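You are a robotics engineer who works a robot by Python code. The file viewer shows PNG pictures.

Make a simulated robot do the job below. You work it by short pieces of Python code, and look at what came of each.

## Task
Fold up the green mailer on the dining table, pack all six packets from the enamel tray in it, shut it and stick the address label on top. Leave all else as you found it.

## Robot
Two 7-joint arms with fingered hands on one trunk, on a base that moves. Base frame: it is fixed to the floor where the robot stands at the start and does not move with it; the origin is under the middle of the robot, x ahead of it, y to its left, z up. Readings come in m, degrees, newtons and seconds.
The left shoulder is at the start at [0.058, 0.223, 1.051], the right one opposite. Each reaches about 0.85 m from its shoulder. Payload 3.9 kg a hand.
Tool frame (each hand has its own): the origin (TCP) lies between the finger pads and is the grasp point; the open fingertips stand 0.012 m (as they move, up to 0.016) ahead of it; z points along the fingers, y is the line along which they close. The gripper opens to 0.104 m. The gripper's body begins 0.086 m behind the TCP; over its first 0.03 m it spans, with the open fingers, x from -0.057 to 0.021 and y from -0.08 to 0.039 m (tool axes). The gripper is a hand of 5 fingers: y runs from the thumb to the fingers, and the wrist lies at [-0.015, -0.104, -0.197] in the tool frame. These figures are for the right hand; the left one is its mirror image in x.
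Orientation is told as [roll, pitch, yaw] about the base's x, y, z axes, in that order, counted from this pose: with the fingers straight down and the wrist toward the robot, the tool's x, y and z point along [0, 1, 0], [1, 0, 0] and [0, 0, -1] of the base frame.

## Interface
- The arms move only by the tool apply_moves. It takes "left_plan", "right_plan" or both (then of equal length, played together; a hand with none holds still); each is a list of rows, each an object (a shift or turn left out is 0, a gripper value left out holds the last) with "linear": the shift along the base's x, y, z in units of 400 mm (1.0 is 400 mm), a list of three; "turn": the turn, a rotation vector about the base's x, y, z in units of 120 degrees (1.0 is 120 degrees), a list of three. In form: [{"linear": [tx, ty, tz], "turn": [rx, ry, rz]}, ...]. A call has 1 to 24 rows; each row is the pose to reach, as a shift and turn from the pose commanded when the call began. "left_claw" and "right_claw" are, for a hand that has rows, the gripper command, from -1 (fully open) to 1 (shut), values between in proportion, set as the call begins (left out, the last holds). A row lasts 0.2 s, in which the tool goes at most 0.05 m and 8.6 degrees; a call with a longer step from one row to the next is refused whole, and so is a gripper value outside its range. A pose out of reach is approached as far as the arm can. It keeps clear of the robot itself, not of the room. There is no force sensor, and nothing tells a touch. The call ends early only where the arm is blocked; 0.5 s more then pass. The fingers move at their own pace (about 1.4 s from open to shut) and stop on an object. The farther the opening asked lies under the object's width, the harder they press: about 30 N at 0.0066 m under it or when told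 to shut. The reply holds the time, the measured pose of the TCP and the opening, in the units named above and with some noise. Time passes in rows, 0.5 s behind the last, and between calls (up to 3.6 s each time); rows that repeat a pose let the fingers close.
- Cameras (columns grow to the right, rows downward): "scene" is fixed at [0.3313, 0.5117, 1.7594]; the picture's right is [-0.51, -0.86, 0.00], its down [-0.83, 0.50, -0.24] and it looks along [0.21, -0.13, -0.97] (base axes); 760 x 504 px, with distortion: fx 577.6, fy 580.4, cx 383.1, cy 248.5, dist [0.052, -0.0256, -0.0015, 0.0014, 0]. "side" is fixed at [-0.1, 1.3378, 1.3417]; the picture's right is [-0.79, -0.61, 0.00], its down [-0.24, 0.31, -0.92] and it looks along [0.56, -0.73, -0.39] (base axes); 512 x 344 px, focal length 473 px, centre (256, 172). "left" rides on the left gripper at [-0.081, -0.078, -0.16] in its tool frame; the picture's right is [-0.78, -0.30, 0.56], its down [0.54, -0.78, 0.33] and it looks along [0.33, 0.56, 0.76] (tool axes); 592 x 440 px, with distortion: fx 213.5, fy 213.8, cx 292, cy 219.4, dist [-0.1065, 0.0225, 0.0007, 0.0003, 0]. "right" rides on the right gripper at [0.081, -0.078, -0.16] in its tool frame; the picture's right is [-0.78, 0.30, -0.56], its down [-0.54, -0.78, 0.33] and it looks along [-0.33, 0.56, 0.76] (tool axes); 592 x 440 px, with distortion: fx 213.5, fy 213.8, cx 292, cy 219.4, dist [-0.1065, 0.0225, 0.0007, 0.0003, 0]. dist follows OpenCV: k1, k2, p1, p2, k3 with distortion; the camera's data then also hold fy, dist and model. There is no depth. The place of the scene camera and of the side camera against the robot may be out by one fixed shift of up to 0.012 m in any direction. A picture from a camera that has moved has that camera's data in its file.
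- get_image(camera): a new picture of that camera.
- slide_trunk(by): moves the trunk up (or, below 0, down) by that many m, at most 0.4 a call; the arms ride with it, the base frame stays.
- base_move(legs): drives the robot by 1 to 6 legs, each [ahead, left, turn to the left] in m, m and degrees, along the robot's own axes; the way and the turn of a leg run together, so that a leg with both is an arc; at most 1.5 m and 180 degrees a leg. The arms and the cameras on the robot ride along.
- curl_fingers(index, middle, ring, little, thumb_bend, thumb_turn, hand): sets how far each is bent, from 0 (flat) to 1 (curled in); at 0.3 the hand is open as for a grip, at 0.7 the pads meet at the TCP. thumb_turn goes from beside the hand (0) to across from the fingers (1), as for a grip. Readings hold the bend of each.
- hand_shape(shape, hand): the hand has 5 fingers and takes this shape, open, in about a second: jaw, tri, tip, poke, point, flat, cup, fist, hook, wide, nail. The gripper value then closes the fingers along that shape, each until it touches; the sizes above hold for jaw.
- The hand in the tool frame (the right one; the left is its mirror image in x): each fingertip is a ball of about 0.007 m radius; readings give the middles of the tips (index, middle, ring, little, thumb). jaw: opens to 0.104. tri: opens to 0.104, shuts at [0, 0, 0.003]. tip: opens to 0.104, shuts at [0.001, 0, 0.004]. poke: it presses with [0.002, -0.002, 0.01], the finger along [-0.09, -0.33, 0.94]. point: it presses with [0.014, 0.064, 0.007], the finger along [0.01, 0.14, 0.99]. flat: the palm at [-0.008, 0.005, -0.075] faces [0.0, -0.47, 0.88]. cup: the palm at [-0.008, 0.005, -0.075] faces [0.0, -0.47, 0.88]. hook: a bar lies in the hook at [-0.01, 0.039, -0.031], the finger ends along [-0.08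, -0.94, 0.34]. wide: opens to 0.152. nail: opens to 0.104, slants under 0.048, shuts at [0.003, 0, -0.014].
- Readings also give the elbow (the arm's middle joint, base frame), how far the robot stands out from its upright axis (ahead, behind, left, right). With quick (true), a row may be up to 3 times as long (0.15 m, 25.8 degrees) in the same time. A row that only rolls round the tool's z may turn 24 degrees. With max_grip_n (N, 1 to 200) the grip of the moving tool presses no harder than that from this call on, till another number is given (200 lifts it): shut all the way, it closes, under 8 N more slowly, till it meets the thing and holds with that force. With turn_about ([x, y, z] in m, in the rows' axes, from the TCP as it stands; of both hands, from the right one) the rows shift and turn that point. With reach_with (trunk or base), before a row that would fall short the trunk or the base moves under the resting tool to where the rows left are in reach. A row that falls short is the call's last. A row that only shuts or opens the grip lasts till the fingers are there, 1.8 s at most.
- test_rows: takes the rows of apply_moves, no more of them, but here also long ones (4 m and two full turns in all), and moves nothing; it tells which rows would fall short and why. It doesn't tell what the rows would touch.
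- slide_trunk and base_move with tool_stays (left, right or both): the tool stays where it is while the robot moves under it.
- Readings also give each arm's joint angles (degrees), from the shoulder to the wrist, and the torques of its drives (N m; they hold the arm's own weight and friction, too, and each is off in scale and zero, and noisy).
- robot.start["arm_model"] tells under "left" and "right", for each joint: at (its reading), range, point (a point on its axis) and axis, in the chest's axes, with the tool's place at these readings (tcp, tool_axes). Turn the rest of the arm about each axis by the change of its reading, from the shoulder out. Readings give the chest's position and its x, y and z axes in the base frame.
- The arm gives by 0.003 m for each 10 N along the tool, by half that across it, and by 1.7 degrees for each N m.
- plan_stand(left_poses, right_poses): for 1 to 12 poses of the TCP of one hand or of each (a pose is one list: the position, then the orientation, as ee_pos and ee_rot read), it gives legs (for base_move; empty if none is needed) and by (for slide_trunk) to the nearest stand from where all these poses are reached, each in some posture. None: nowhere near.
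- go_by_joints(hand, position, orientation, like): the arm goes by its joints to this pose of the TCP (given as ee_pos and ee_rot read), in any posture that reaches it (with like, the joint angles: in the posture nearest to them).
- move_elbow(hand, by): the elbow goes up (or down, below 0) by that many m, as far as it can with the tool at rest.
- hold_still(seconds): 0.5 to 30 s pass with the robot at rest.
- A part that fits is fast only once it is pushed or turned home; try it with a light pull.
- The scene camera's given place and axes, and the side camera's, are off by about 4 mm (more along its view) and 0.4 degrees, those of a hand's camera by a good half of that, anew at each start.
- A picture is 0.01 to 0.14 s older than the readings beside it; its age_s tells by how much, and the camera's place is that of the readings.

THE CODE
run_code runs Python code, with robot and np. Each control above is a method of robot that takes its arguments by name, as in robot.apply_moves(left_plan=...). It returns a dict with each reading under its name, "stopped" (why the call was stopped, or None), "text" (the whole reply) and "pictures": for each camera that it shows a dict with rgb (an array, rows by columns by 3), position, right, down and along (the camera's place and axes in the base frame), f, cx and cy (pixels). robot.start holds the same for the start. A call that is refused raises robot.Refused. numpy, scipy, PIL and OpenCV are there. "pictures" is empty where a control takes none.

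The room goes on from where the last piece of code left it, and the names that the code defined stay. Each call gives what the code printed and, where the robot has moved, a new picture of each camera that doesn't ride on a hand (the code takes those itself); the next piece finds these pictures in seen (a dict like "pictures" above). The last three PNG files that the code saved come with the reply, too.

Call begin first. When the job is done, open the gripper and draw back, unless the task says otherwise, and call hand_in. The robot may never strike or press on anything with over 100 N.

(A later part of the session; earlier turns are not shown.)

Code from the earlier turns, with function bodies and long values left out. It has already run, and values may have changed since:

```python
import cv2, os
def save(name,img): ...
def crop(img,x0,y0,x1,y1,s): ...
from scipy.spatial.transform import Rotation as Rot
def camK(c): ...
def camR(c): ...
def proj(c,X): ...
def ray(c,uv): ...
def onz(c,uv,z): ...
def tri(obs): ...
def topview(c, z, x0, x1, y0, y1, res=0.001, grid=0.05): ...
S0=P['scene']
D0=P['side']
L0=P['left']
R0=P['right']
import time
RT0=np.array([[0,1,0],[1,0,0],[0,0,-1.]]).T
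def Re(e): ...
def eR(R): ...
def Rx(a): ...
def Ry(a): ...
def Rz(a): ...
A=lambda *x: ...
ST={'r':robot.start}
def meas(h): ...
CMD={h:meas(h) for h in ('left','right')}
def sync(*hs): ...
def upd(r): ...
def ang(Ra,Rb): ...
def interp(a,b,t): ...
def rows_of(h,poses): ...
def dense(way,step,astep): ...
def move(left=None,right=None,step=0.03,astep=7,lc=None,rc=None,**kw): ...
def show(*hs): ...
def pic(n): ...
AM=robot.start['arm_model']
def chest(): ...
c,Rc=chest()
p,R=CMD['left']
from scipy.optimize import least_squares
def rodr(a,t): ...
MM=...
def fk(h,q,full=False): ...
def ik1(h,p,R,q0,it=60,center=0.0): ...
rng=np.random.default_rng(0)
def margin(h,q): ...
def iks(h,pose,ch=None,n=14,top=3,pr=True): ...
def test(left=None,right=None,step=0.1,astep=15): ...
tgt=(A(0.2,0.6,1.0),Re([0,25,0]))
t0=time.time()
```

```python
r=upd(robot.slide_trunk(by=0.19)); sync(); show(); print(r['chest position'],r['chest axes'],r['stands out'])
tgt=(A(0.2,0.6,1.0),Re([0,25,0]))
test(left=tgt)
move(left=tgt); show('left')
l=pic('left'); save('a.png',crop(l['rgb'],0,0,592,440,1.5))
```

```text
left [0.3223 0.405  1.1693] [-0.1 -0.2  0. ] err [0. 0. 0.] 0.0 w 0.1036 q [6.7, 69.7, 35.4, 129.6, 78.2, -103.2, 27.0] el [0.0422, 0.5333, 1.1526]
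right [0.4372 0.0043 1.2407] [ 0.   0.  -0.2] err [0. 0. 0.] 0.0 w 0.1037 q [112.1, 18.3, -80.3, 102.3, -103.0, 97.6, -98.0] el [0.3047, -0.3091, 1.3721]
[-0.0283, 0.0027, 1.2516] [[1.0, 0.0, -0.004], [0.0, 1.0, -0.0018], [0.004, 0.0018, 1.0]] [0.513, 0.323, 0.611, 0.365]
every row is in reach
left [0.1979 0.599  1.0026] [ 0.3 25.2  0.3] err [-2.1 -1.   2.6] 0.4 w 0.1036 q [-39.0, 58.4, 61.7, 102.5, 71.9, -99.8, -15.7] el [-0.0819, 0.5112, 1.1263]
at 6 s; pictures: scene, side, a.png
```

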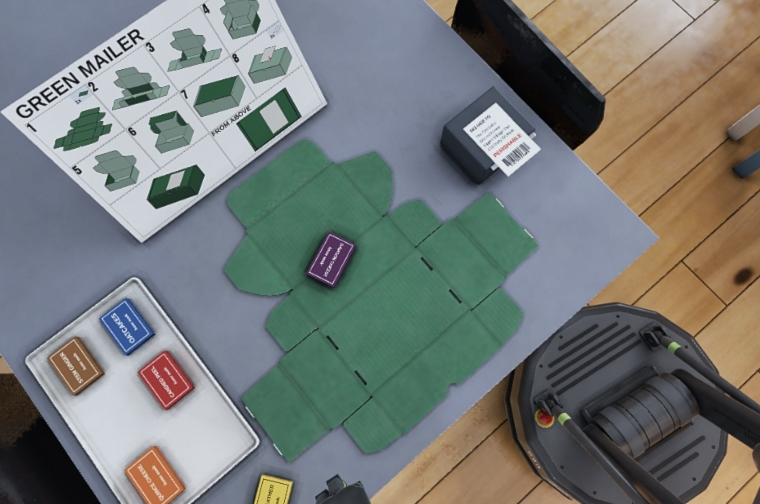

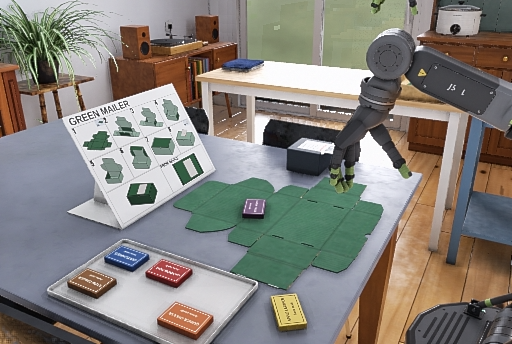

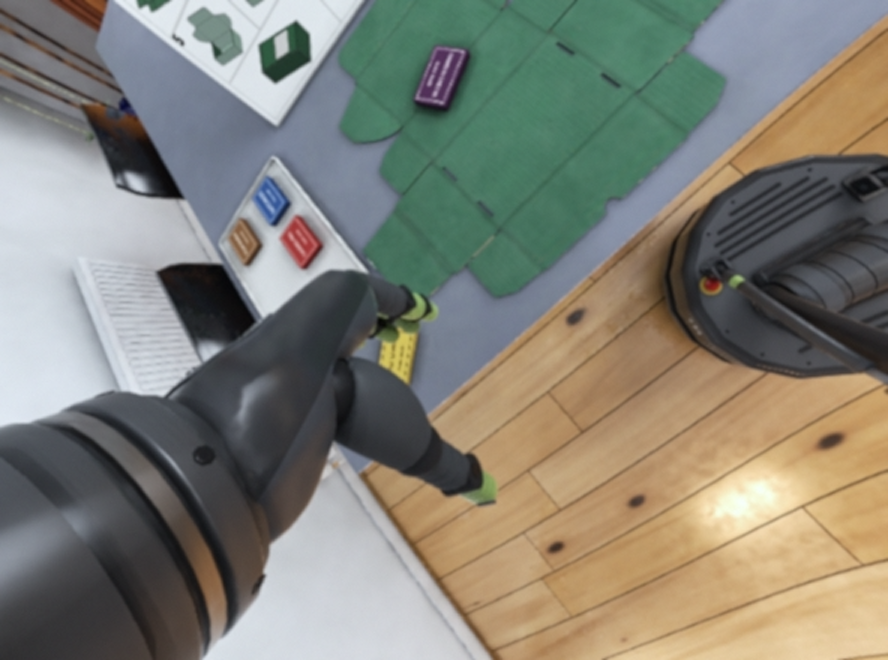

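```python
S1=seen['scene']; D1=seen['side']; L1=l
move(left=(A(0.36,0.33,1.1),Re([0,0,0])))
r=upd(robot.base_move(legs=[[-0.085,0.34,0],[0,0,9.3]])); sync(); show(); print(r['robot x, y, heading'],r['chest position'])
TH=9.33; RW=Rz(TH); OW=A(0.432,0.428,0.752)
def W(*p):
    p=np.array(p[0] if len(p)==1 else p,float); return OW+p@RW.T
def toW(p): return (np.array(p)-OW)@RW
def tv(c,z,x0,x1,y0,y1,res=0.001,grid=0.05,lab=True):
    xs=np.arange(x1,x0,-res); ys=np.arange(y1,y0,-res)
    Xg,Yg=np.meshgrid(xs,ys,indexing='ij')
    uv=proj(c,W(np.stack([Xg.ravel(),Yg.ravel(),np.full(Xg.size,z)],1))).astype(np.float32)
    im=np.ascontiguousarray(cv2.remap(c['rgb'],uv[:,0].reshape(Xg.shape),uv[:,1].reshape(Xg.shape),cv2.INTER_CUBIC))
    if grid:
        for x in np.arange(np.ceil(x0/grid)*grid,x1,grid):
            r=int(round((x1-x)/res)); cv2.putText(im,'%d'%round(x*1000),(2,r-2),0,0.4,(255,255,0),1)
            for y in np.arange(np.ceil(y0/grid)*grid,y1,grid):
                cc=int(round((y1-y)/res)); cv2.drawMarker(im,(cc,r),(255,255,0),cv2.MARKER_CROSS,7,1)
        for y in np.arange(np.ceil(y0/grid)*grid,y1,grid):
            cc=int(round((y1-y)/res)); cv2.putText(im,'%d'%round(y*1000),(cc-12,12),0,0.4,(255,255,0),1)
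    return im
save('a.png',tv(S1,0.002,-0.22,0.4,-0.32,0.32,res=0.0005))
```

```text
left [0.2163 0.7238 1.1018] [-0.1  0.   9.3] err [0. 0. 0.] 0.0 w 0.1036 q [-25.3, 92.2, 35.7, 135.8, 70.7, -70.9, 50.8] el [-0.1354, 0.8883, 1.2691]
right [0.3449 0.4161 1.2417] [-0.   0.1  9.2] err [0. 0. 0.] 0.0 w 0.1037 q [112.0, 18.3, -80.3, 102.4, -103.1, 97.5, -97.9] el [0.2648, 0.0862, 1.3756]
[-0.0859, 0.3381, 9.2] [-0.1137, 0.3383, 1.2534]
at 13 s; pictures: scene, side, a.png
```

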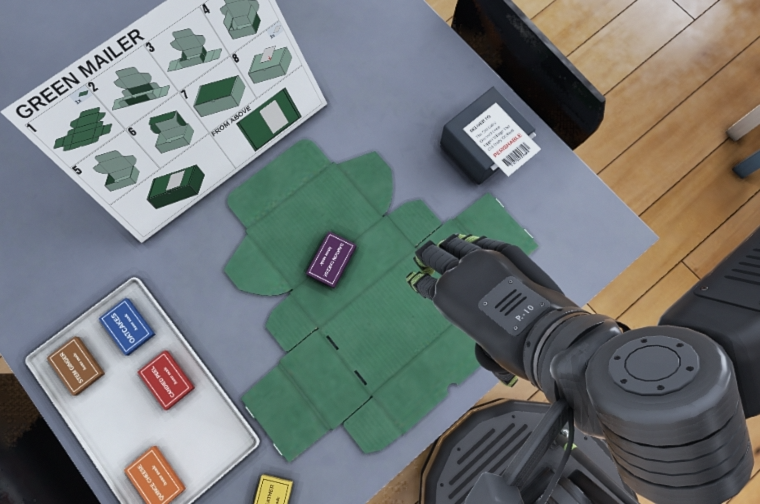

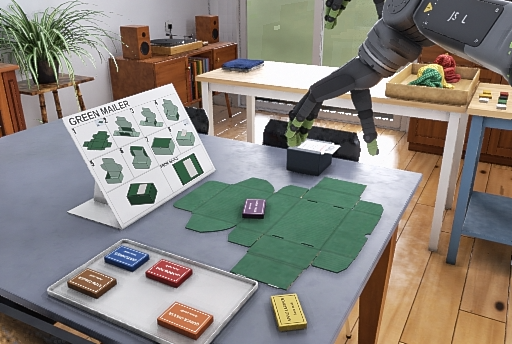

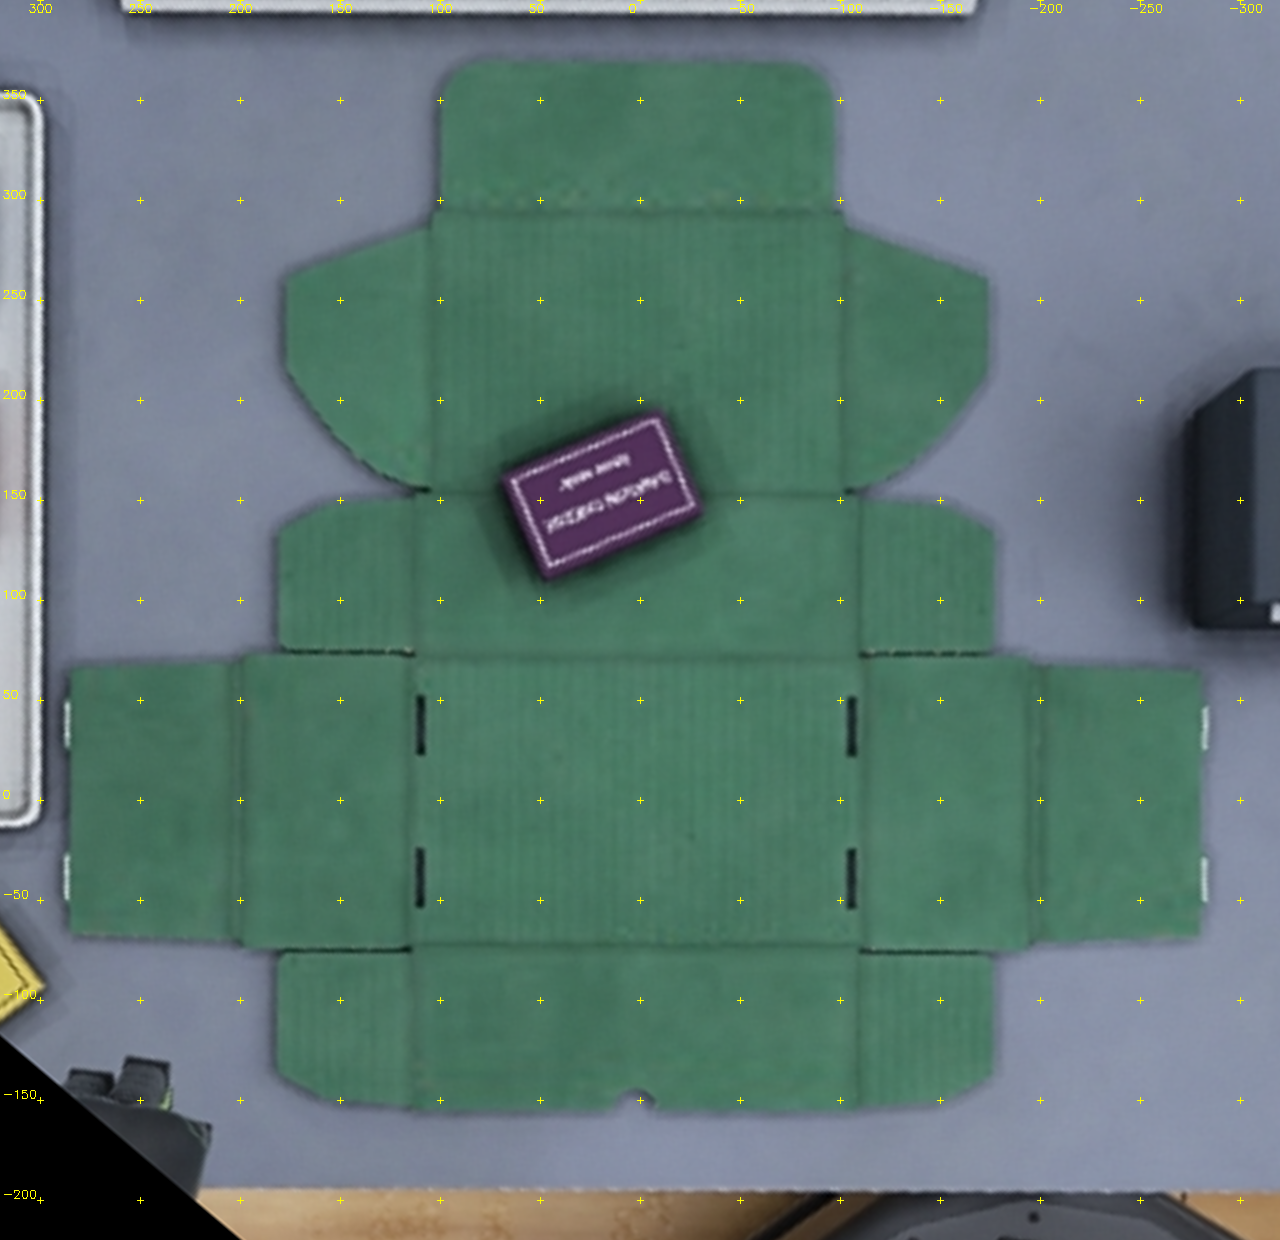

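```python
def Pw(a,b,z,r=0,p=0,y=0): return (W(a/1000,b/1000,z/1000),RW@Re([r,p,y]))
def wshow(*hs):
    r=ST['r']
    for h in (hs or ('left','right')):
        p,R=meas(h); print(h,np.round(toW(p)*1000,1),np.round(eR(RW.T@R),1),'err',np.round((p-CMD[h][0])@RW*1000,1),round(ang(R,CMD[h][1]),1),'w',r[h+'_width'],'q',np.round(r[h+'_joint angles']).astype(int),'el',np.round(toW(r[h+'_elbow'])*1000).astype(int))
def tips(h):
    p,R=meas(h); return toW(p+np.array(ST['r'][h+'_fingertips'])@R.T)*1000
print(toW(chest()[0]))
for ps in [Pw(0,-100,20),Pw(0,-100,20,y=45),Pw(0,-100,20,y=90),Pw(0,-100,20,y=-45),Pw(150,-100,20),Pw(150,-100,20,y=90),Pw(0,-100,50,p=-45),Pw(0,-100,50,p=-45,y=90),Pw(250,-150,30,p=-45,y=90),Pw(250,-150,30,p=-30,y=135)]:
    print(np.round(toW(ps[0])*1000),np.round(eR(RW.T@ps[1]))); iks('right',ps,top=2)
```

```text
[-0.553  -0.      0.5014]
[  -0. -100.   20.] [0. 0. 0.]
  m48 [ 61.  25. -99.  79.  25. -54.  84.] el [0.24 0.05 1.1 ]
  m48 [ 48.  25. -78.  79.  18. -59.  69.] el [0.21 0.04 1.05]
[  -0. -100.   20.] [ 0.  0. 45.]
  m26 [ 24.   3. -12.  72.  30. -65. -39.] el [0.11 0.14 0.96]
  m25 [  75.   25. -122.   72.   72.  -13.   20.] el [0.27 0.05 1.17]
[  -0. -100.   20.] [ 0.  0. 90.]
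  m41 [ 61.  19. -86.  43. 115. -55. -84.] el [0.25 0.08 1.1 ]
  m41 [  66.   18. -102.   43.  -49.   50.   92.] el [0.26 0.09 1.12]
[  -0. -100.   20.] [  0.   0. -45.]
  m33 [  67.   10. -108.   67.   40.  -78.  122.] el [0.26 0.13 1.12]
  m29 [  70.    9. -114.   67. -135.   75.  -55.] el [0.27 0.14 1.13]
[ 150. -100.   20.] [0. 0. 0.]
  none
[ 150. -100.   20.] [ 0.  0. 90.]
  none
[  -0. -100.   50.] [  0. -45.  -0.]
  m38 [  50.   25. -109.   82.  -39.  -75.  125.] el [0.21 0.04 1.05]
  m35 [  7.  12. -37.  82. -76. -34.  94.] el [0.02 0.08 0.93]
[  -0. -100.   50.] [  0. -45.  90.]
  none
[ 250. -150.   30.] [  0. -45.  90.]
  none
[ 250. -150.   30.] [  0. -30. 135.]
  none
at 13 s; pictures: none, as the robot has not moved
```

```python
def gbj(h,pose,like=None):
    a=dict(hand=h,position=pose[0].tolist(),orientation=eR(pose[1]).tolist())
    if like is not None: a['like']=[float(x) for x in like]
    r=upd(robot.go_by_joints(**a)); sync(h)
    if np.linalg.norm(meas(h)[0]-pose[0])<0.005: CMD[h]=pose
    return r
ps=Pw(-60,-200,300,y=20)
o=iks('right',ps,top=5)
ps2=Pw(-60,200,300,y=-20)
o2=iks('left',ps2,top=5)
test(right=ps); test(left=ps2)
```

```text
m27 [  91.   59.  -92.  117. -115.   61. -135.] el [ 0.19 -0.12  1.26]
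  m27 [ 60.  54. -53. 117.  58. -78.  35.] el [ 0.18 -0.1   1.16]
  m27 [  97.   59. -100.  117.   65.  -57.   47.] el [ 0.19 -0.11  1.27]
  m9 [ -46.  138.   31.  117. -111.   29. -116.] el [ 0.18 -0.06  1.41]
  m0 [  35.   22.  -11.  117. -145.  107. -172.] el [0.17 0.04 1.02]
  m27 [ 65.  56. -59. 117.  60. -74.  37.] el [0.03 0.85 1.18]
  m27 [ 96.  60. -98. 117.  66. -58.  46.] el [0.02 0.86 1.27]
  m14 [-50. 133.  37. 117.  70. -34.  59.] el [0.04 0.82 1.39]
  m0 [  34.    7.    1.  117. -159.  115.  172.] el [0.08 0.63 0.99]
every row is in reach
every row is in reach
at 13 s; pictures: scene, side
```

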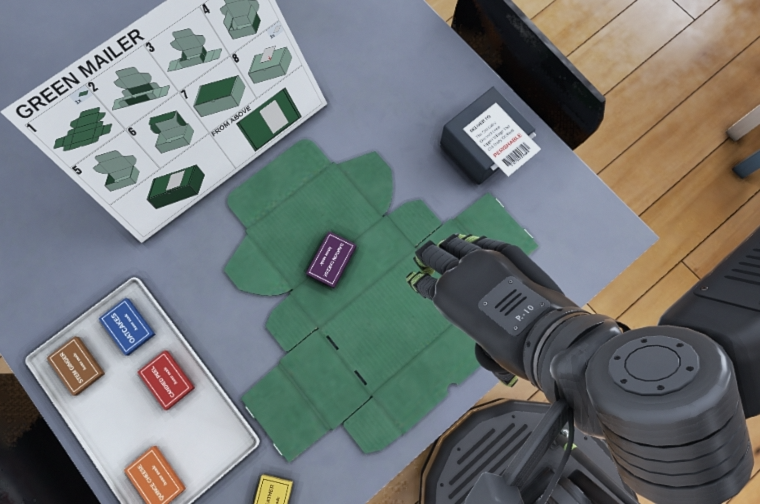

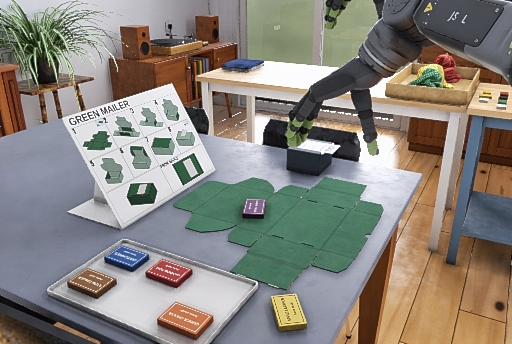

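```python
gbj('right',Pw(-60,-200,380,y=20),like=[60,54,-53,117,58,-78,35]); 
move(left=Pw(-60,200,380,y=-20)); wshow()
r=upd(robot.slide_trunk(by=-0.08)); sync()
r=upd(robot.base_move(legs=[[0.07,0,0]])); sync(); wshow(); print(toW(chest()[0]),r['robot x, y, heading'])
CAL=[]
def still(t=0.5): return upd(robot.hold_still(seconds=t))
def calpic(h):
    still(0.5); c=pic(h); CAL.append((h,c,meas(h))); return c
for h,s in (('right',-1),('left',1)):
    for ps in [Pw(0,s*150,200,y=-s*20),Pw(-30,s*150,120,y=0,p=10),Pw(40,s*50,150,y=-s*60,p=10),Pw(100,s*120,130,y=-s*20,p=0),Pw(0,s*200,130,y=-s*70,p=0)]:
        ok=move(**{h:ps}); calpic(h); wshow(h)
    move(**{h:Pw(-60,s*280,280,y=-s*20)})
ims=[c['rgb'] for h,c,m in CAL]
save('a.png',cv2.resize(np.vstack([np.hstack(ims[:5]),np.hstack(ims[5:])]),None,fx=0.6,fy=0.6,interpolation=cv2.INTER_AREA))
```

```text
left [-60.3 198.5 379. ] [ -0.    0.1 -20. ] err [-0.3 -1.5 -1. ] 0.1 w 0.1036 q [-43 130  45 116  87 -44  45] el [-354  463  653]
right [ -58.7 -201.1  381.1] [-0.1  0.1 19.9] err [ 1.3 -1.1  1.1] 0.2 w 0.1035 q [ 69  51 -48 116  66 -88  34] el [-307 -469  435]
left [  9.  199.6 300.3] [ -0.    0.1 -20. ] err [0. 0. 0.] 0.0 w 0.1036 q [-31 135  33 118  91 -36  46] el [-287  444  608]
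right [  10.8 -201.7  300. ] [-0.1  0.  19.9] err [0. 0. 0.] 0.0 w 0.1035 q [ 65  47 -38 118  63 -95  33] el [-221 -456  327]
[-0.4709 -0.0033  0.4212] [-0.0113, 0.3523, 9.6]
right [   1.5 -147.6  199.6] [-0.1  0.  19.9] err [ 1.5  2.4 -0.4] 0.2 w 0.1035 q [ 53  42 -47 122  47 -88  39] el [-230 -437  272]
right [ -29.3 -148.5  121.6] [ 0.  10.2  0.2] err [0.7 1.5 1.6] 0.3 w 0.1035 q [ 46  38 -52 120  37 -98  58] el [-238 -414  237]
right [ 39.8 -46.8 150.5] [ 0.1 10.  59.9] err [-0.2  3.2  0.5] 0.2 w 0.1035 q [ 62  24 -57  92  64 -82  -4] el [-161 -343  278]
right [  99.8 -117.9  131. ] [-0.1  0.1 20.1] err [-0.2  2.1  1. ] 0.2 w 0.1035 q [ 54  30 -51  96  40 -75  29] el [-198 -376  247]
right [  -0.8 -197.5  130.3] [ 0.1  0.  70. ] err [-0.8  2.5  0.3] 0.1 w 0.1035 q [ 49  51 -47 102  85 -69 -33] el [-266 -475  280]
left [ -1.1 149.2 199. ] [  0.    0.1 -19.9] err [-1.1 -0.8 -1. ] 0.1 w 0.1036 q [-52 139  41 122  59 -38  76] el [-212  426  556]
left [-29.2 149.  119.9] [-0.1 10.  -0.1] err [ 0.8 -1.  -0.1] 0.1 w 0.1036 q [-64 146  43 120  57 -51  99] el [-170  393  516]
ERR left 0.07739530537081585 time_s: 42.3
left_ee_pos: [0.4109, 0.5378, 0.884]
left_ee_rot: [-0.3, 9.8, -14.3]
left_width: 0.1036
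left_shape: jaw
left_bend: [0.3, 0.3, 0.3, 0.3, 0.3, 0.97]
left_fingertips: [[-0.0059, 0.058, 0.0026], [0.0112, 0.0591, 0.0034], [0.0279, 0.0595, -0.0003], [0.0432, 0.0562, -0.0191], [0.0005, -0.0586, 0.0018]]
left_joint angles: [-65.2, 147.0, 47.5, 112.7, 67.4, -40.5, 67.4]
left_joint torques: [15
left [ -3.2 112.3 131.7] [ -0.4   9.8 -23.5] err [-43.2  62.3 -18.3] 36.5 w 0.1036 q [-65 147  48 113  67 -40  68] el [-168  385  512]
ERR left 0.07728033572736802 time_s: 44.9
left_ee_pos: [0.4598, 0.6173, 0.8636]
left_ee_rot: [-6.2, 1.8, 25.4]
left_width: 0.1036
left_shape: jaw
left_bend: [0.3, 0.3, 0.3, 0.3, 0.3, 0.97]
left_fingertips: [[-0.0059, 0.058, 0.0026], [0.0112, 0.0591, 0.0034], [0.0279, 0.0595, -0.0003], [0.0432, 0.0562, -0.0191], [0.0005, -0.0586, 0.0018]]
left_joint angles: [-66.0, 146.5, 39.7, 108.8, 49.6, -48.0, 115.5]
left_joint torques: [1
left [ 56.3 181.7 111.8] [-6.2  1.8 16. ] err [-43.7  61.7 -18.2] 36.6 w 0.1036 q [-66 146  40 109  50 -48 116] el [-166  392  506]
ERR left 0.0779291242035124 time_s: 47.5
left_ee_pos: [0.3465, 0.6796, 0.8643]
left_ee_rot: [-6.4, 1.9, -24.5]
left_width: 0.1036
left_shape: jaw
left_bend: [0.3, 0.3, 0.3, 0.3, 0.3, 0.97]
left_fingertips: [[-0.0059, 0.058, 0.0026], [0.0112, 0.0591, 0.0034], [0.0279, 0.0595, -0.0003], [0.0432, 0.0562, -0.0191], [0.0005, -0.0586, 0.0018]]
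left_joint angles: [-45.9, 133.0, 7.5, 116.5, 36.8, -0.7, 75.0]
left_joint torques: [11.
left [-43.6 262.1 112.6] [ -6.3   1.8 -33.9] err [-43.6  62.1 -17.4] 36.7 w 0.1036 q [-46 133   7 116  37  -1  75] el [-248  460  555]
ERR left 0.07834653935502421 time_s: 50.7
left_ee_pos: [0.2739, 0.7488, 1.0137]
left_ee_rot: [-6.0, 1.5, 25.5]
left_width: 0.1036
left_shape: jaw
left_bend: [0.3, 0.3, 0.3, 0.3, 0.3, 0.97]
left_fingertips: [[-0.0059, 0.058, 0.0026], [0.0112, 0.0591, 0.0034], [0.0279, 0.0595, -0.0003], [0.0432, 0.0562, -0.0191], [0.0005, -0.0586, 0.0018]]
left_joint angles: [3.4, 136.7, -17.5, 138.6, 66.3, -27.5, 90.2]
left_joint torques: [5.9
at 51 s; pictures: scene, side, a.png
```

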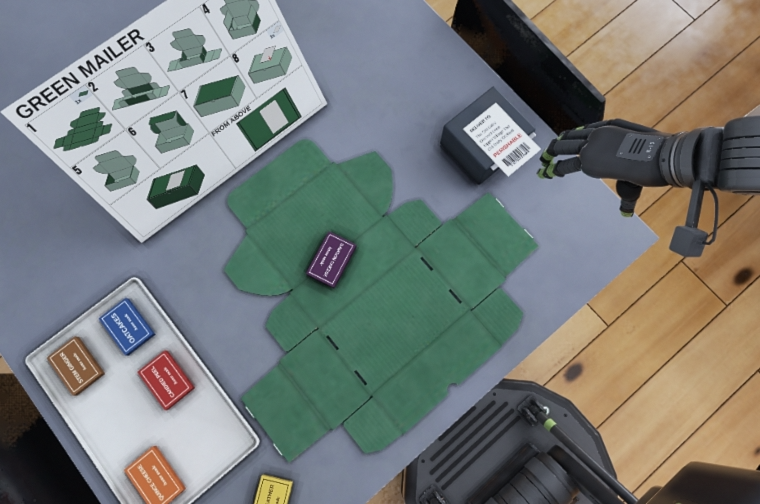

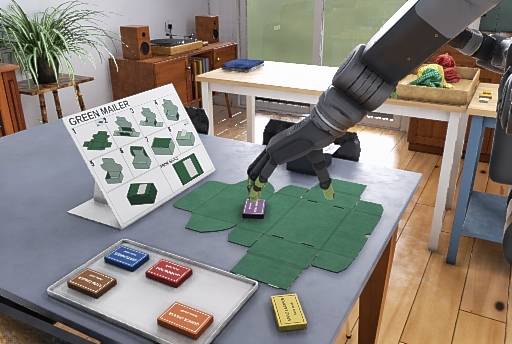

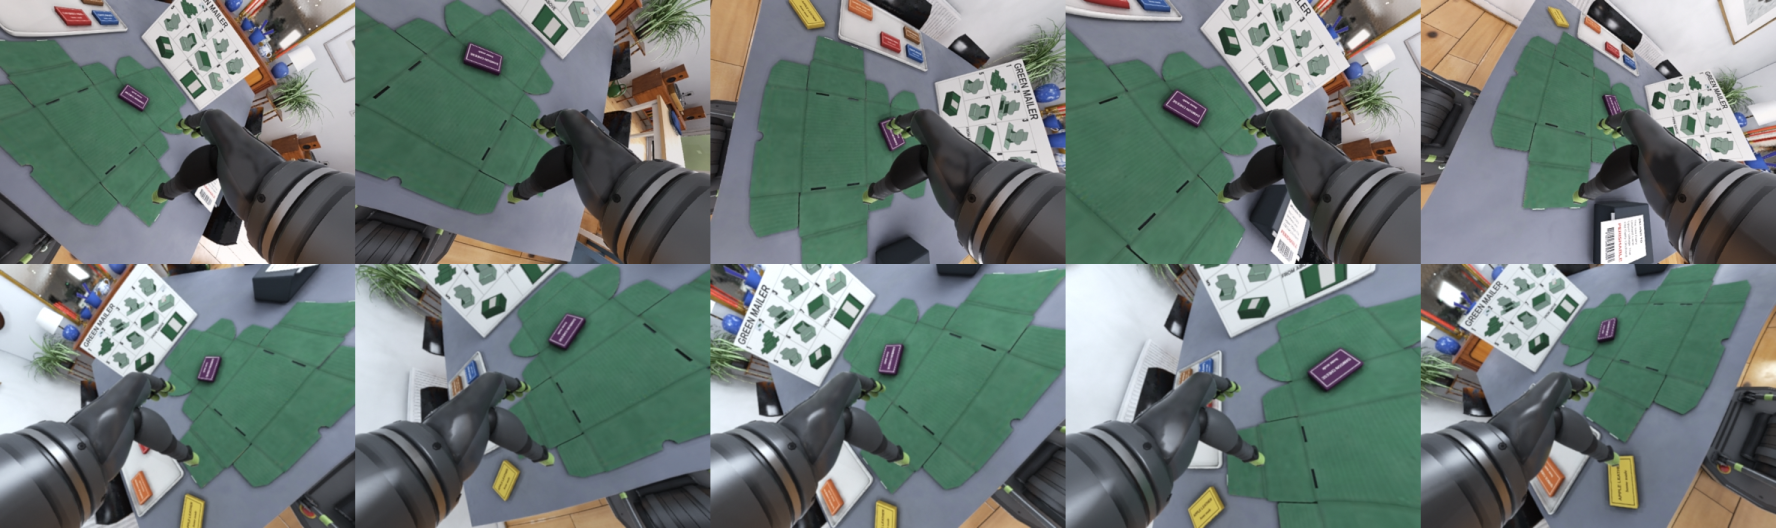

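```python
print(ST['r']['text'][-600:])
class Fail(Exception): pass
def move(left=None,right=None,step=0.03,astep=7,lc=None,rc=None,pre=True,tol=0.015,**kw):
    way={}
    for h,w in (('left',left),('right',right)):
        if w is not None: way[h]=[w] if isinstance(w,tuple) else list(w)
    out=dense(way,step,astep); n=len(next(iter(out.values()))); i=0
    if pre:
        idx=sorted(set(np.linspace(0,n-1,min(n,20)).round().astype(int)))
        t=robot.test_rows(**{h+'_plan':rows_of(h,[out[h][k] for k in idx]) for h in out})['text']
        if 'fall short' in t:
            raise Fail('PRETEST n=%d: '%len(idx)+'\n'.join(l for l in t.split('\n') if 'fingertips at' not in l))
    while i<n:
        m=min(24,n-i)
        while any(ang(CMD[h][1],q[1])>119 or np.abs(q[0]-CMD[h][0]).max()>0.399 for h in out for q in out[h][i:i+m]): m-=1
        a=dict(kw)
        for h in out: a[h+'_plan']=rows_of(h,out[h][i:i+m])
        if lc is not None and 'left' in out: a['left_claw']=float(lc)
        if rc is not None and 'right' in out: a['right_claw']=float(rc)
        r=upd(robot.apply_moves(**a))
        extra=[l for l in r['text'].split('\n') if not l.startswith(('time_s','left_','right_','trunk travel','robot x','stands out','chest '))]
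        if any(extra): print('TXT',extra)
        if r['stopped'] or any('short' in l for l in extra):
            sync(*out); wshow(*out); raise Fail('stopped')
        for h in out: CMD[h]=out[h][i+m-1]
        i+=m
        for h in out:
            e=np.linalg.norm(meas(h)[0]-CMD[h][0])
            if e>tol: wshow(h); raise Fail('ERR %s %.4f'%(h,e))
    return True
sync()
gbj('left',Pw(-40,280,330,y=-20),like=[53,50,-47,122,50,-85,35]); wshow()
h,s='left',1
for ps in [Pw(40,s*50,150,y=-s*60,p=10),Pw(100,s*120,130,y=-s*20,p=0),Pw(0,s*200,130,y=-s*70,p=0)]:
    move(**{h:ps}); calpic(h); wshow(h)
move(**{h:Pw(-60,s*280,280,y=-s*20)})
```

```text
0.0105, 0.0589, 0.0037], [-0.0282, 0.0601, 0.0007], [-0.0432, 0.057, -0.0191], [0.0004, -0.0599, 0.0023]]
right_joint angles: [55.1, 74.3, -35.2, 130.0, 75.6, -78.4, 30.5]
right_joint torques: [7.46, 6.93, 5.71, 0.49, -0.23, 0.65, 0.01]
right_elbow: [0.1819, -0.1591, 1.1268]
left joints allow a turn about the tool's z of: [20.0, -130.0]
trunk travel left (down, up): [-0.287, 0.104]
robot x, y, heading: [-0.0116, 0.3523, 9.6]
stands out: [0.472, 0.375, 0.53, 0.611]
chest position: [-0.0333, 0.3479, 1.1737]
chest axes: [[0.9861, 0.161, -0.04], [-0.1612, 0.9869, 0.0001], [0.0395, 0.0063, 0.9992]]
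left [-40.7 280.4 330.9] [  0.2   0.1 -19.9] err [-0.7  0.4  0.9] 0.2 w 0.1036 q [ 61  66 -29 123  78 -91  26] el [-302  515  364]
right [ -60.3 -278.8  281.5] [-0.1  0.1 20. ] err [ 0.5  0.1 -0.3] 0.0 w 0.1035 q [ 55  74 -35 130  76 -78  30] el [-345 -538  371]
TXT ["left joints allow a turn about the tool's z of: [100.0, -190.0]"]
left [ 40.1  49.3 149. ] [ -0.2  10.1 -59.7] err [ 0.1 -0.7 -1. ] 0.4 w 0.1036 q [ 62  25 -56  92  64 -82  -5] el [-166  342  275]
TXT ["left joints allow a turn about the tool's z of: [120.0, -150.0]"]
left [101.1 120.7 130.4] [  0.    0.1 -19.9] err [1.1 0.7 0.4] 0.1 w 0.1036 q [ 54  32 -52  96  41 -74  29] el [-198  378  252]
TXT ["left joints allow a turn about the tool's z of: [150.0, -110.0]"]
left [ -0.8 199.4 129.1] [  0.2   0.  -69.9] err [-0.8 -0.6 -0.9] 0.2 w 0.1036 q [ 48  52 -46 102  86 -69 -35] el [-270  470  281]
TXT ["left joints allow a turn about the tool's z of: [200.0, -150.0]"]
at 65 s; pictures: scene, side
```

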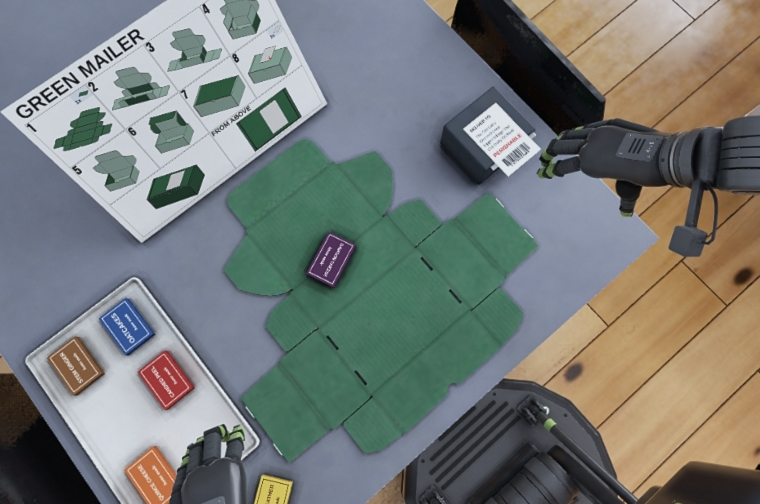

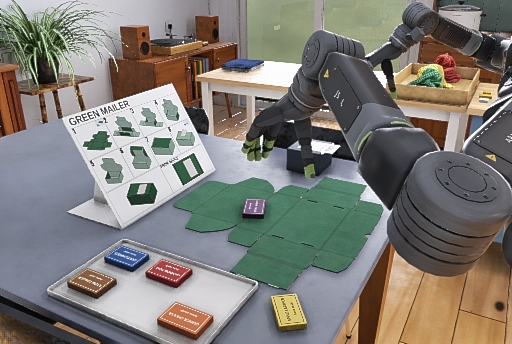

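```python
feat=[(38,110),(-39,110),(37,-106),(-39,-106),(74,116),(-74,117),(73,-112),(-75,-112),(72,181),(-76,182),(72,-178),(-76,-177),(62,283),(-62,283),(60,-279),(-62,-279),(-148,1),(260,176),(258,-172),(154,114),(153,-110),(288,104),(288,-102),(360,90),(360,-90),(-140,172),(-140,-168),(138,172),(138,-168)]
def patch(c,a,b,hw,z=0.002,res=0.0005):
    n=int(round(hw/res)); o=np.arange(n,-n-1,-1)*res
    Xg,Yg=np.meshgrid(a+o,b+o,indexing='ij')
    uv=proj(c,W(np.stack([Xg.ravel(),Yg.ravel(),np.full(Xg.size,z)],1))).astype(np.float32)
    H,Wd=c['rgb'].shape[:2]
    ok=(uv[:,0].min()>0)&(uv[:,0].max()<Wd-1)&(uv[:,1].min()>0)&(uv[:,1].max()<H-1)
    im=cv2.remap(c['rgb'],uv[:,0].reshape(Xg.shape),uv[:,1].reshape(Xg.shape),cv2.INTER_CUBIC).astype(np.float32)
    return cv2.GaussianBlur(im,(0,0),2),ok
views=[('scene',S1,None),('side',D1,None)]+CAL
obs=[]
for vi,(nm,c,m) in enumerate(views):
    ds=[]
    for fi,(a,b) in enumerate(feat):
        a/=1000;b/=1000
        t,_=patch(S1,a,b,0.022); s,ok=patch(c,a,b,0.022+(0.022 if nm=='side' else 0.012))
        if not ok: continue
        Rr=cv2.matchTemplate(s,t,cv2.TM_CCOEFF_NORMED); _,mx,_,loc=cv2.minMaxLoc(Rr); n=Rr.shape[0]//2
        if mx<0.8 or min(loc)==0 or max(loc)==2*n: continue
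        da,db=-(loc[1]-n)*0.0005,-(loc[0]-n)*0.0005
        obs.append((vi,fi,proj(c,W(a+da,b+db,0.002))[0])); ds.append((da,db))
    print(vi,nm,len(ds),np.round(np.mean(ds,0)*1000,1),np.round(np.std(ds,0)*1000,1))
def corr(c,x):
    c=dict(c); Rm=camR(c); c['position']=np.array(c['position'])+x[:3]@Rm
    Rn=Rot.from_rotvec(x[3:6]).as_matrix()@Rm; c['right'],c['down'],c['along']=Rn; return c
names=['scene','side','left','right']; nf=len(feat)
def res(x):
    cs=[corr(c,x[6*names.index(nm):][:6]) for nm,c,m in views]; z=x[24]; F=x[25:].reshape(nf,2); out=[]
    for vi,fi,uv in obs: out+=list((proj(cs[vi],W(F[fi,0],F[fi,1],z))[0]-uv)/0.6)
    for i,(sp,sr) in enumerate([(0.008,0.4),(0.008,0.4),(0.0025,0.25),(0.0025,0.25)]):
        out+=list(x[6*i:6*i+3]/sp)+list(np.degrees(x[6*i+3:6*i+6])/sr)
    out+=list((F-np.array(feat)/1000).ravel()/0.05)
    return np.array(out)
x0=np.r_[np.zeros(24),0.002,np.array(feat).ravel()/1000]
sol=least_squares(res,x0,loss='soft_l1',x_scale=0.01)
x=sol.x
for i,n in enumerate(names): print(n,np.round(x[6*i:6*i+3]*1000,1),np.round(np.degrees(x[6*i+3:6*i+6]),2))
print('z',x[24]); rr_=res(x)[:2*len(obs)]*0.6; print('median px',np.median(np.abs(rr_)))
print(np.round(x[25:].reshape(nf,2)*1000-np.array(feat),1).T)
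```

```text
0 scene 29 [0. 0.] [0. 0.]
1 side 20 [ -0.4 -12.3] [1.9 1.3]
2 right 23 [-3.2 -2.3] [2. 2.]
3 right 17 [-2.1 -2.7] [3.4 2.2]
4 right 21 [-5.  -2.4] [2.  2.8]
5 right 16 [-5.2 -3.6] [1.9 2.2]
6 right 20 [-4.1  1.2] [1.7 2.6]
7 left 22 [ 1.5 -7.5] [2.6 2.6]
8 left 17 [ 2.5 -5.1] [2.7 2.3]
9 left 21 [ 1.9 -6.2] [3.7 3.4]
10 left 14 [ 1.  -4.5] [3.8 2.5]
11 left 13 [ 4.1 -8.6] [3.5 1.7]
12 left 18 [-2.3 -7.1] [2.  3.4]
13 left 15 [ 0.3 -7.6] [2.4 2.8]
14 left 8 [-1.8 -9.1] [1.7 1.9]
scene [ 2.1 -1.4  2.6] [ 0.13 -0.28 -0.46]
side [-4.3 -0.5 -8.1] [-0.02 -0.29 -0.33]
left [2.5 2.3 1.6] [-0.13 -0.02 -0.53]
right [-0.5  0.2  2.6] [ 0.06 -0.05 -0.25]
z 0.007041149112447597
median px 0.27002529665764996
[[-4.4 -3.7 -6.  -6.  -4.3 -3.5 -6.1 -5.5 -4.1 -3.2 -6.8 -5.7 -3.6 -2.  -8.  -6.7 -4.2 -6.1 -8.5 -4.8 -7.2 -6.6 -8.4 -7.9 -8.5 -2.2 -5.2 -4.6 -7.6]
 [-4.5 -3.9 -3.  -2.5 -5.1 -3.8 -3.4 -2.2 -6.  -3.8 -2.4 -1.5 -5.9 -4.7 -2.3 -0.6 -2.3 -8.  -3.7 -5.8 -4.5 -7.8 -4.7 -8.7 -5.2 -2.9 -1.6 -6.9 -3.1]]
at 65 s; pictures: none, as the robot has not moved
```

```python
CC={n:x[6*i:6*i+6].copy() for i,n in enumerate(names)}
def pic(n): return corr(robot.get_image(camera=n)['pictures'][n],CC[n])
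def fix(n,c): return corr(c,CC[n])
OW=W(-0.0052,-0.0018,0.004); TH=9.33+0.6; RW=Rz(TH)
S1c=fix('scene',S1)
import inspect
_src=None
def move(left=None,right=None,step=0.03,astep=7,lc=None,rc=None,pre=True,tol=0.015,**kw):
    way={}
    for h,w in (('left',left),('right',right)):
        if w is not None: way[h]=[w] if isinstance(w,tuple) else list(w)
    out=dense(way,step,astep); n=len(next(iter(out.values()))); i=0
    if pre:
        idx=sorted(set(np.linspace(0,n-1,min(n,20)).round().astype(int)))
        t=robot.test_rows(**{h+'_plan':rows_of(h,[out[h][k] for k in idx]) for h in out})['text']
        if 'fall short' in t:
            raise Fail('PRETEST n=%d: '%len(idx)+'\n'.join(l for l in t.split('\n') if 'fingertips at' not in l))
    while i<n:
        m=min(24,n-i)
        while any(ang(CMD[h][1],q[1])>119 or np.abs(q[0]-CMD[h][0]).max()>0.399 for h in out for q in out[h][i:i+m]): m-=1
        a=dict(kw)
        for h in out: a[h+'_plan']=rows_of(h,out[h][i:i+m])
        if lc is not None and 'left' in out: a['left_claw']=float(lc)
        if rc is not None and 'right' in out: a['right_claw']=float(rc)
        r=upd(robot.apply_moves(**a))
        extra=[l for l in r['text'].split('\n') if l and 'joints allow' not in l and not l.startswith(('time_s','left_','right_','trunk travel','robot x','stands out','chest '))]
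        if extra: print('TXT',extra)
        if r['stopped'] or any('short' in l for l in extra):
            sync(*out); wshow(*out); raise Fail('stopped')
        for h in out: CMD[h]=out[h][i+m-1]
        i+=m
        for h in out:
            e=np.linalg.norm(meas(h)[0]-CMD[h][0])
            if e>tol: wshow(h); raise Fail('ERR %s %.4f'%(h,e))
    return True
def shape(h,s): return upd(robot.hand_shape(shape=s,hand=h))
def curl(h,**k): return upd(robot.curl_fingers(hand=h,**k))
def claw(h,v,**kw):
    return move(**{h:CMD[h],('lc' if h=='left' else 'rc'):v},pre=False,**kw)
def cw(w): return 1-2*w/104
def look(c,pw,half,size=400,up=(0,0,1)):
    # virtual pinhole view toward world point pw (mm), half width in mm
    X=W(np.array(pw)/1000); d=X-c['position']; D=np.linalg.norm(d); d/=D
    r_=np.cross(d,np.array(up,float)@RW.T); r_/=np.linalg.norm(r_); dn=np.cross(d,r_)
    g=np.linspace(-half,half,size)/1000; U,V=np.meshgrid(g,g)
    uv=proj(c,X+U.reshape(-1,1)*r_+V.reshape(-1,1)*dn).astype(np.float32)
    return cv2.remap(c['rgb'],uv[:,0].reshape(size,size),uv[:,1].reshape(size,size),cv2.INTER_CUBIC)
move(left=Pw(70,110,120,p=-45,y=-80),right=Pw(-20,-30,120))
wshow()
ims=[];SH={}
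for s,v in [('jaw',-1),('jaw',1),('nail',cw(40)),('nail',1),('poke',None),('point',None),('flat',None),('hook',None)]:
    shape('right',s)
    if v is not None: claw('right',v)
    still(0.5)
    r=ST['r']; print(s,v,r['right_width'],r['right_bend'],np.round(np.array(r['right_fingertips'])*1000).astype(int).tolist())
    ims.append(look(pic('left'),(-20,-30,170),120))
save('a.png',np.vstack([np.hstack(ims[:4]),np.hstack(ims[4:])]))
```

```text
left [ 70.9 110.7 120.1] [ -0.3 -44.8 -80. ] err [0.9 0.7 0.1] 0.4 w 0.1036 q [ 37  33 -32  72 123 -65 -85] el [-243  393  199]
right [-19.  -30.7 118. ] [0.1 0.  0.1] err [ 1.  -0.7 -2. ] 0.1 w 0.1035 q [  53   22  -67  117   21 -100   71] el [-186 -327  225]
jaw -1 0.1035 [0.3, 0.3, 0.3, 0.3, 0.3, 0.97] [[7, 58, 3], [-10, 59, 4], [-28, 60, 1], [-43, 57, -19], [0, -60, 2]]
jaw 1 0.0001 [0.71, 0.72, 0.71, 0.71, 0.75, 1.0] [[7, 0, 3], [-11, 1, 3], [-27, 4, 0], [-42, 5, -11], [0, 7, -2]]
nail 0.23076923076923073 0.041 [0.64, 0.93, 0.95, 0.96, 0.42, 1.0] [[1, 28, -14], [-9, -4, -48], [-25, -7, -55], [-37, -8, -61], [1, -28, -16]]
nail 1 0.0002 [0.77, 0.97, 0.98, 0.99, 0.51, 1.0] [[4, 3, -13], [-9, -4, -53], [-25, -8, -60], [-37, -8, -66], [4, -6, -15]]
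poke None 0.0002 [0.71, 0.93, 0.95, 0.96, 1.0, 1.0] [[2, 0, 3], [-9, -4, -47], [-26, -8, -56], [-37, -9, -60], [6, -2, -41]]
point None 0.0002 [0.29, 1.0, 1.0, 1.0, 0.99, 0.86] [[14, 63, 0], [-10, -7, -57], [-25, -10, -63], [-36, -9, -68], [18, 31, -27]]
flat None 0.0958 [0.01, 0.0, 0.0, 0.01, 0.7, 0.0] [[13, 96, -24], [-11, 106, -20], [-34, 97, -24], [-55, 75, -36], [41, 56, -46]]
hook None 0.0399 [0.59, 0.53, 0.58, 0.67, 0.34, 0.14] [[8, 33, -16], [-10, 37, -10], [-28, 31, -15], [-46, 22, -30], [50, 47, -42]]
at 90 s; pictures: scene, side, a.png
```

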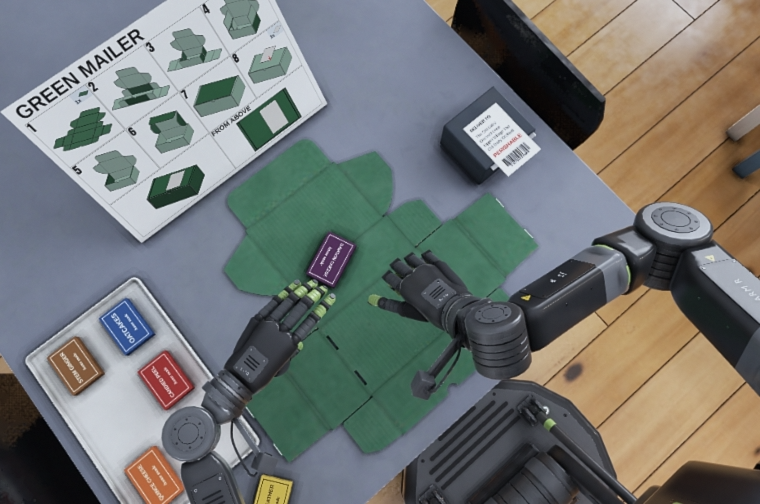

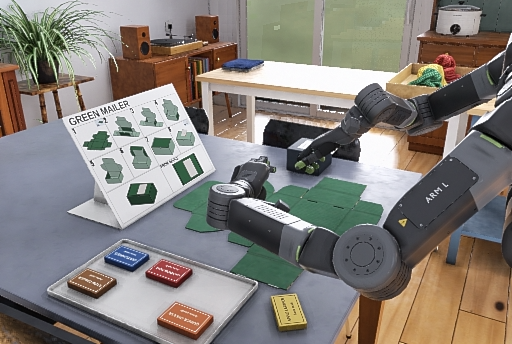

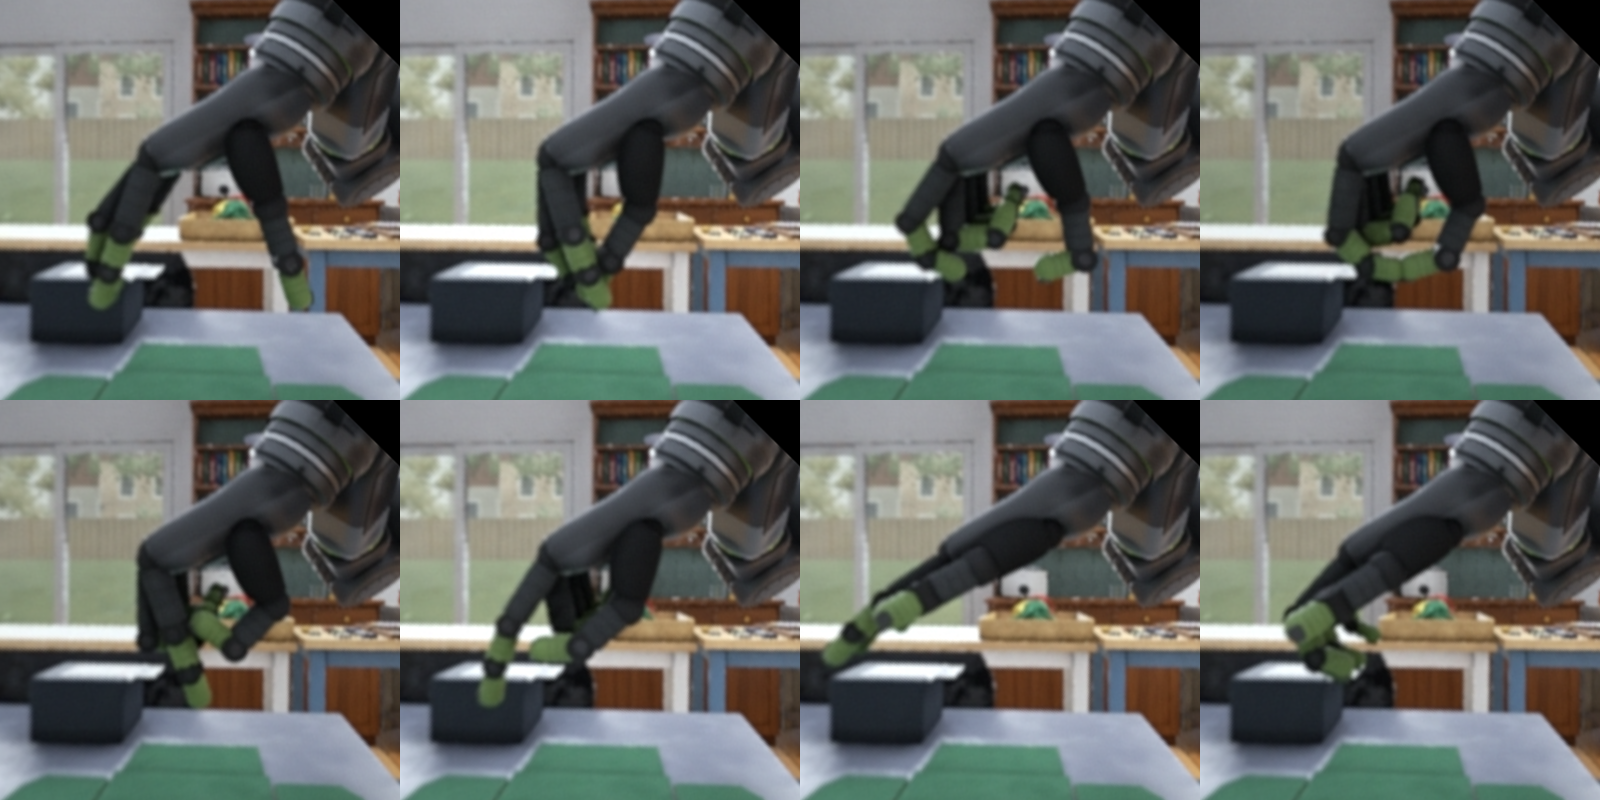

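```python
move(left=Pw(-20,260,220,y=-30),right=Pw(-130,-240,100,y=30))
shape('left','jaw'); shape('right','poke')
move(right=Pw(-130,-240,22,y=30))
def avgpos(h,n=2):
    ps=[];ts=[]
    for i in range(n):
        still(0.5); ps.append(toW(meas(h)[0])*1000); ts.append(tips(h))
    return np.mean(ps,0),np.mean(ts,0)
for z in [18,15,13,11,9,7,5,3]:
    move(right=Pw(-130,-240,z,y=30),pre=False); p,t=avgpos('right')
    print(z,np.round(p,1),np.round(t[0],1),ST['r']['right_bend'][0],np.round(ST['r']['right_joint torques'],1))
    if p[2]-z>2.5: break
move(right=Pw(-130,-240,100,y=30))
save('a.png',tv(S1c,0.020,-0.22,0.4,-0.45,0.6,res=0.0008))
```

```text
18 [-127.6 -238.7   16.1] [-130.4 -236.3   12.7] 0.71 [ 5.7  9.2  4.4  4.  -0.3  0.5  0. ]
15 [-129.8 -239.5   15.1] [-131.2 -237.9   12. ] 0.71 [ 4.2  8.4  3.8  3.3 -0.1  0.2  0. ]
13 [-130.  -239.9   15. ] [-130.8 -238.5   12.7] 0.71 [ 3.9  8.   3.2  2.7 -0.   0.3  0. ]
11 [-130.  -240.1   15. ] [-130.5 -238.    11.8] 0.71 [3.4 7.8 2.  2.4 0.  0.2 0. ]
at 105 s; pictures: scene, side, a.png
```

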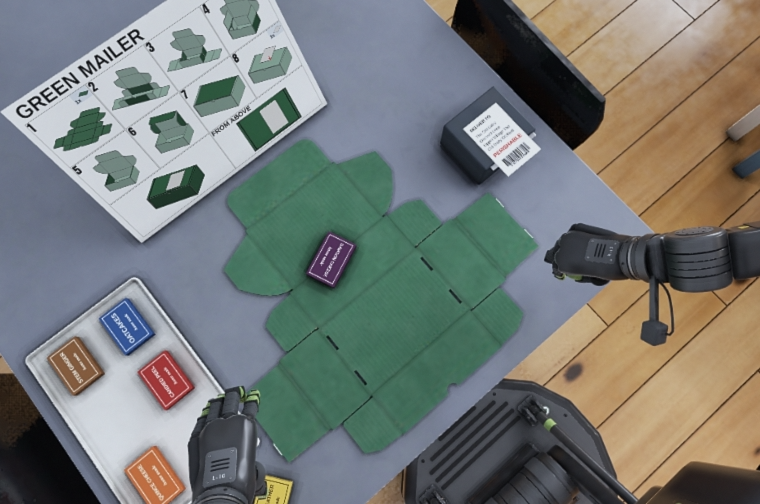

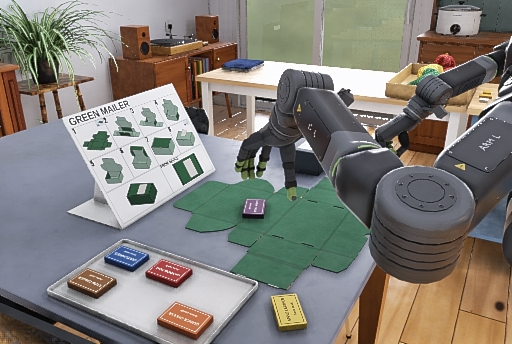

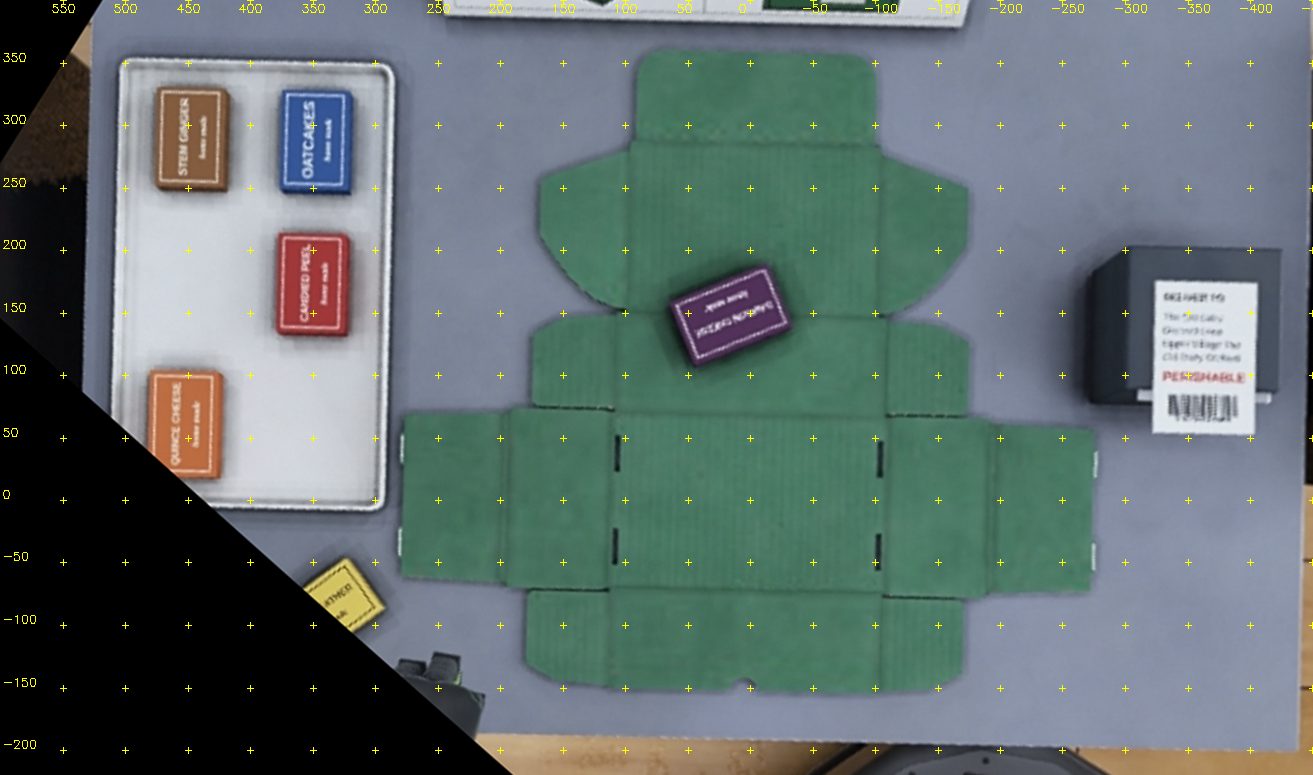

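```python
def res2(x): return np.r_[res(x),(x[24]-0.006)/0.0003]
sol=least_squares(res2,np.r_[x[:24],0.006,np.array(feat).ravel()/1000],loss='linear' if 0 else 'soft_l1',x_scale=0.01); x=sol.x
for i,n in enumerate(names): print(n,np.round(x[6*i:6*i+3]*1000,1),np.round(np.degrees(x[6*i+3:6*i+6]),2))
print('z',x[24]); rr_=res(x)[:2*len(obs)]*0.6; print('median px',np.median(np.abs(rr_)))
CC={n:x[6*i:6*i+6].copy() for i,n in enumerate(names)}
F=W(np.c_[x[25:].reshape(nf,2),np.zeros(nf)])
ctr=F[:4].mean(0); v=(F[12]+F[13]-F[14]-F[15]); TH=np.degrees(np.arctan2(v[1],v[0]))-90; print(ctr,TH)
OW=A(ctr[0],ctr[1],0.760); RW=Rz(TH); S1c=fix('scene',S1); D1c=fix('side',D1)
save('a.png',tv(S1c,0.002,-0.22,0.4,-0.32,0.32,res=0.0005))
for uv in [(327,231),(356,245),(333,288),(305,274)]: print(toW(onz(S1c,uv,0.78))*1000)
print(toW(tri([(S1c,(333,288)),(D1c,(264,212))])[0]))
```

```text
scene [ 2.  -2.   0.8] [ 0.15 -0.29 -0.45]
side [-4.2 -2.1 -8.5] [-0.04 -0.29 -0.33]
left [ 1.5  1.7 -0.2] [-0.12 -0.01 -0.54]
right [ 0.5 -0.1  0.9] [ 0.03 -0.05 -0.26]
z 0.005266393125607727
median px 0.2602189025083277
[0.4265 0.4256 0.756 ] 8.764021381165861
[191.4403  -7.7619  20.    ]
[139.0679 -30.6532  20.    ]
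[106.0284  47.8243  20.    ]
[156.1386  69.3989  20.    ]
[0.1052 0.0479 0.0231]
at 105 s; pictures: a.png
```

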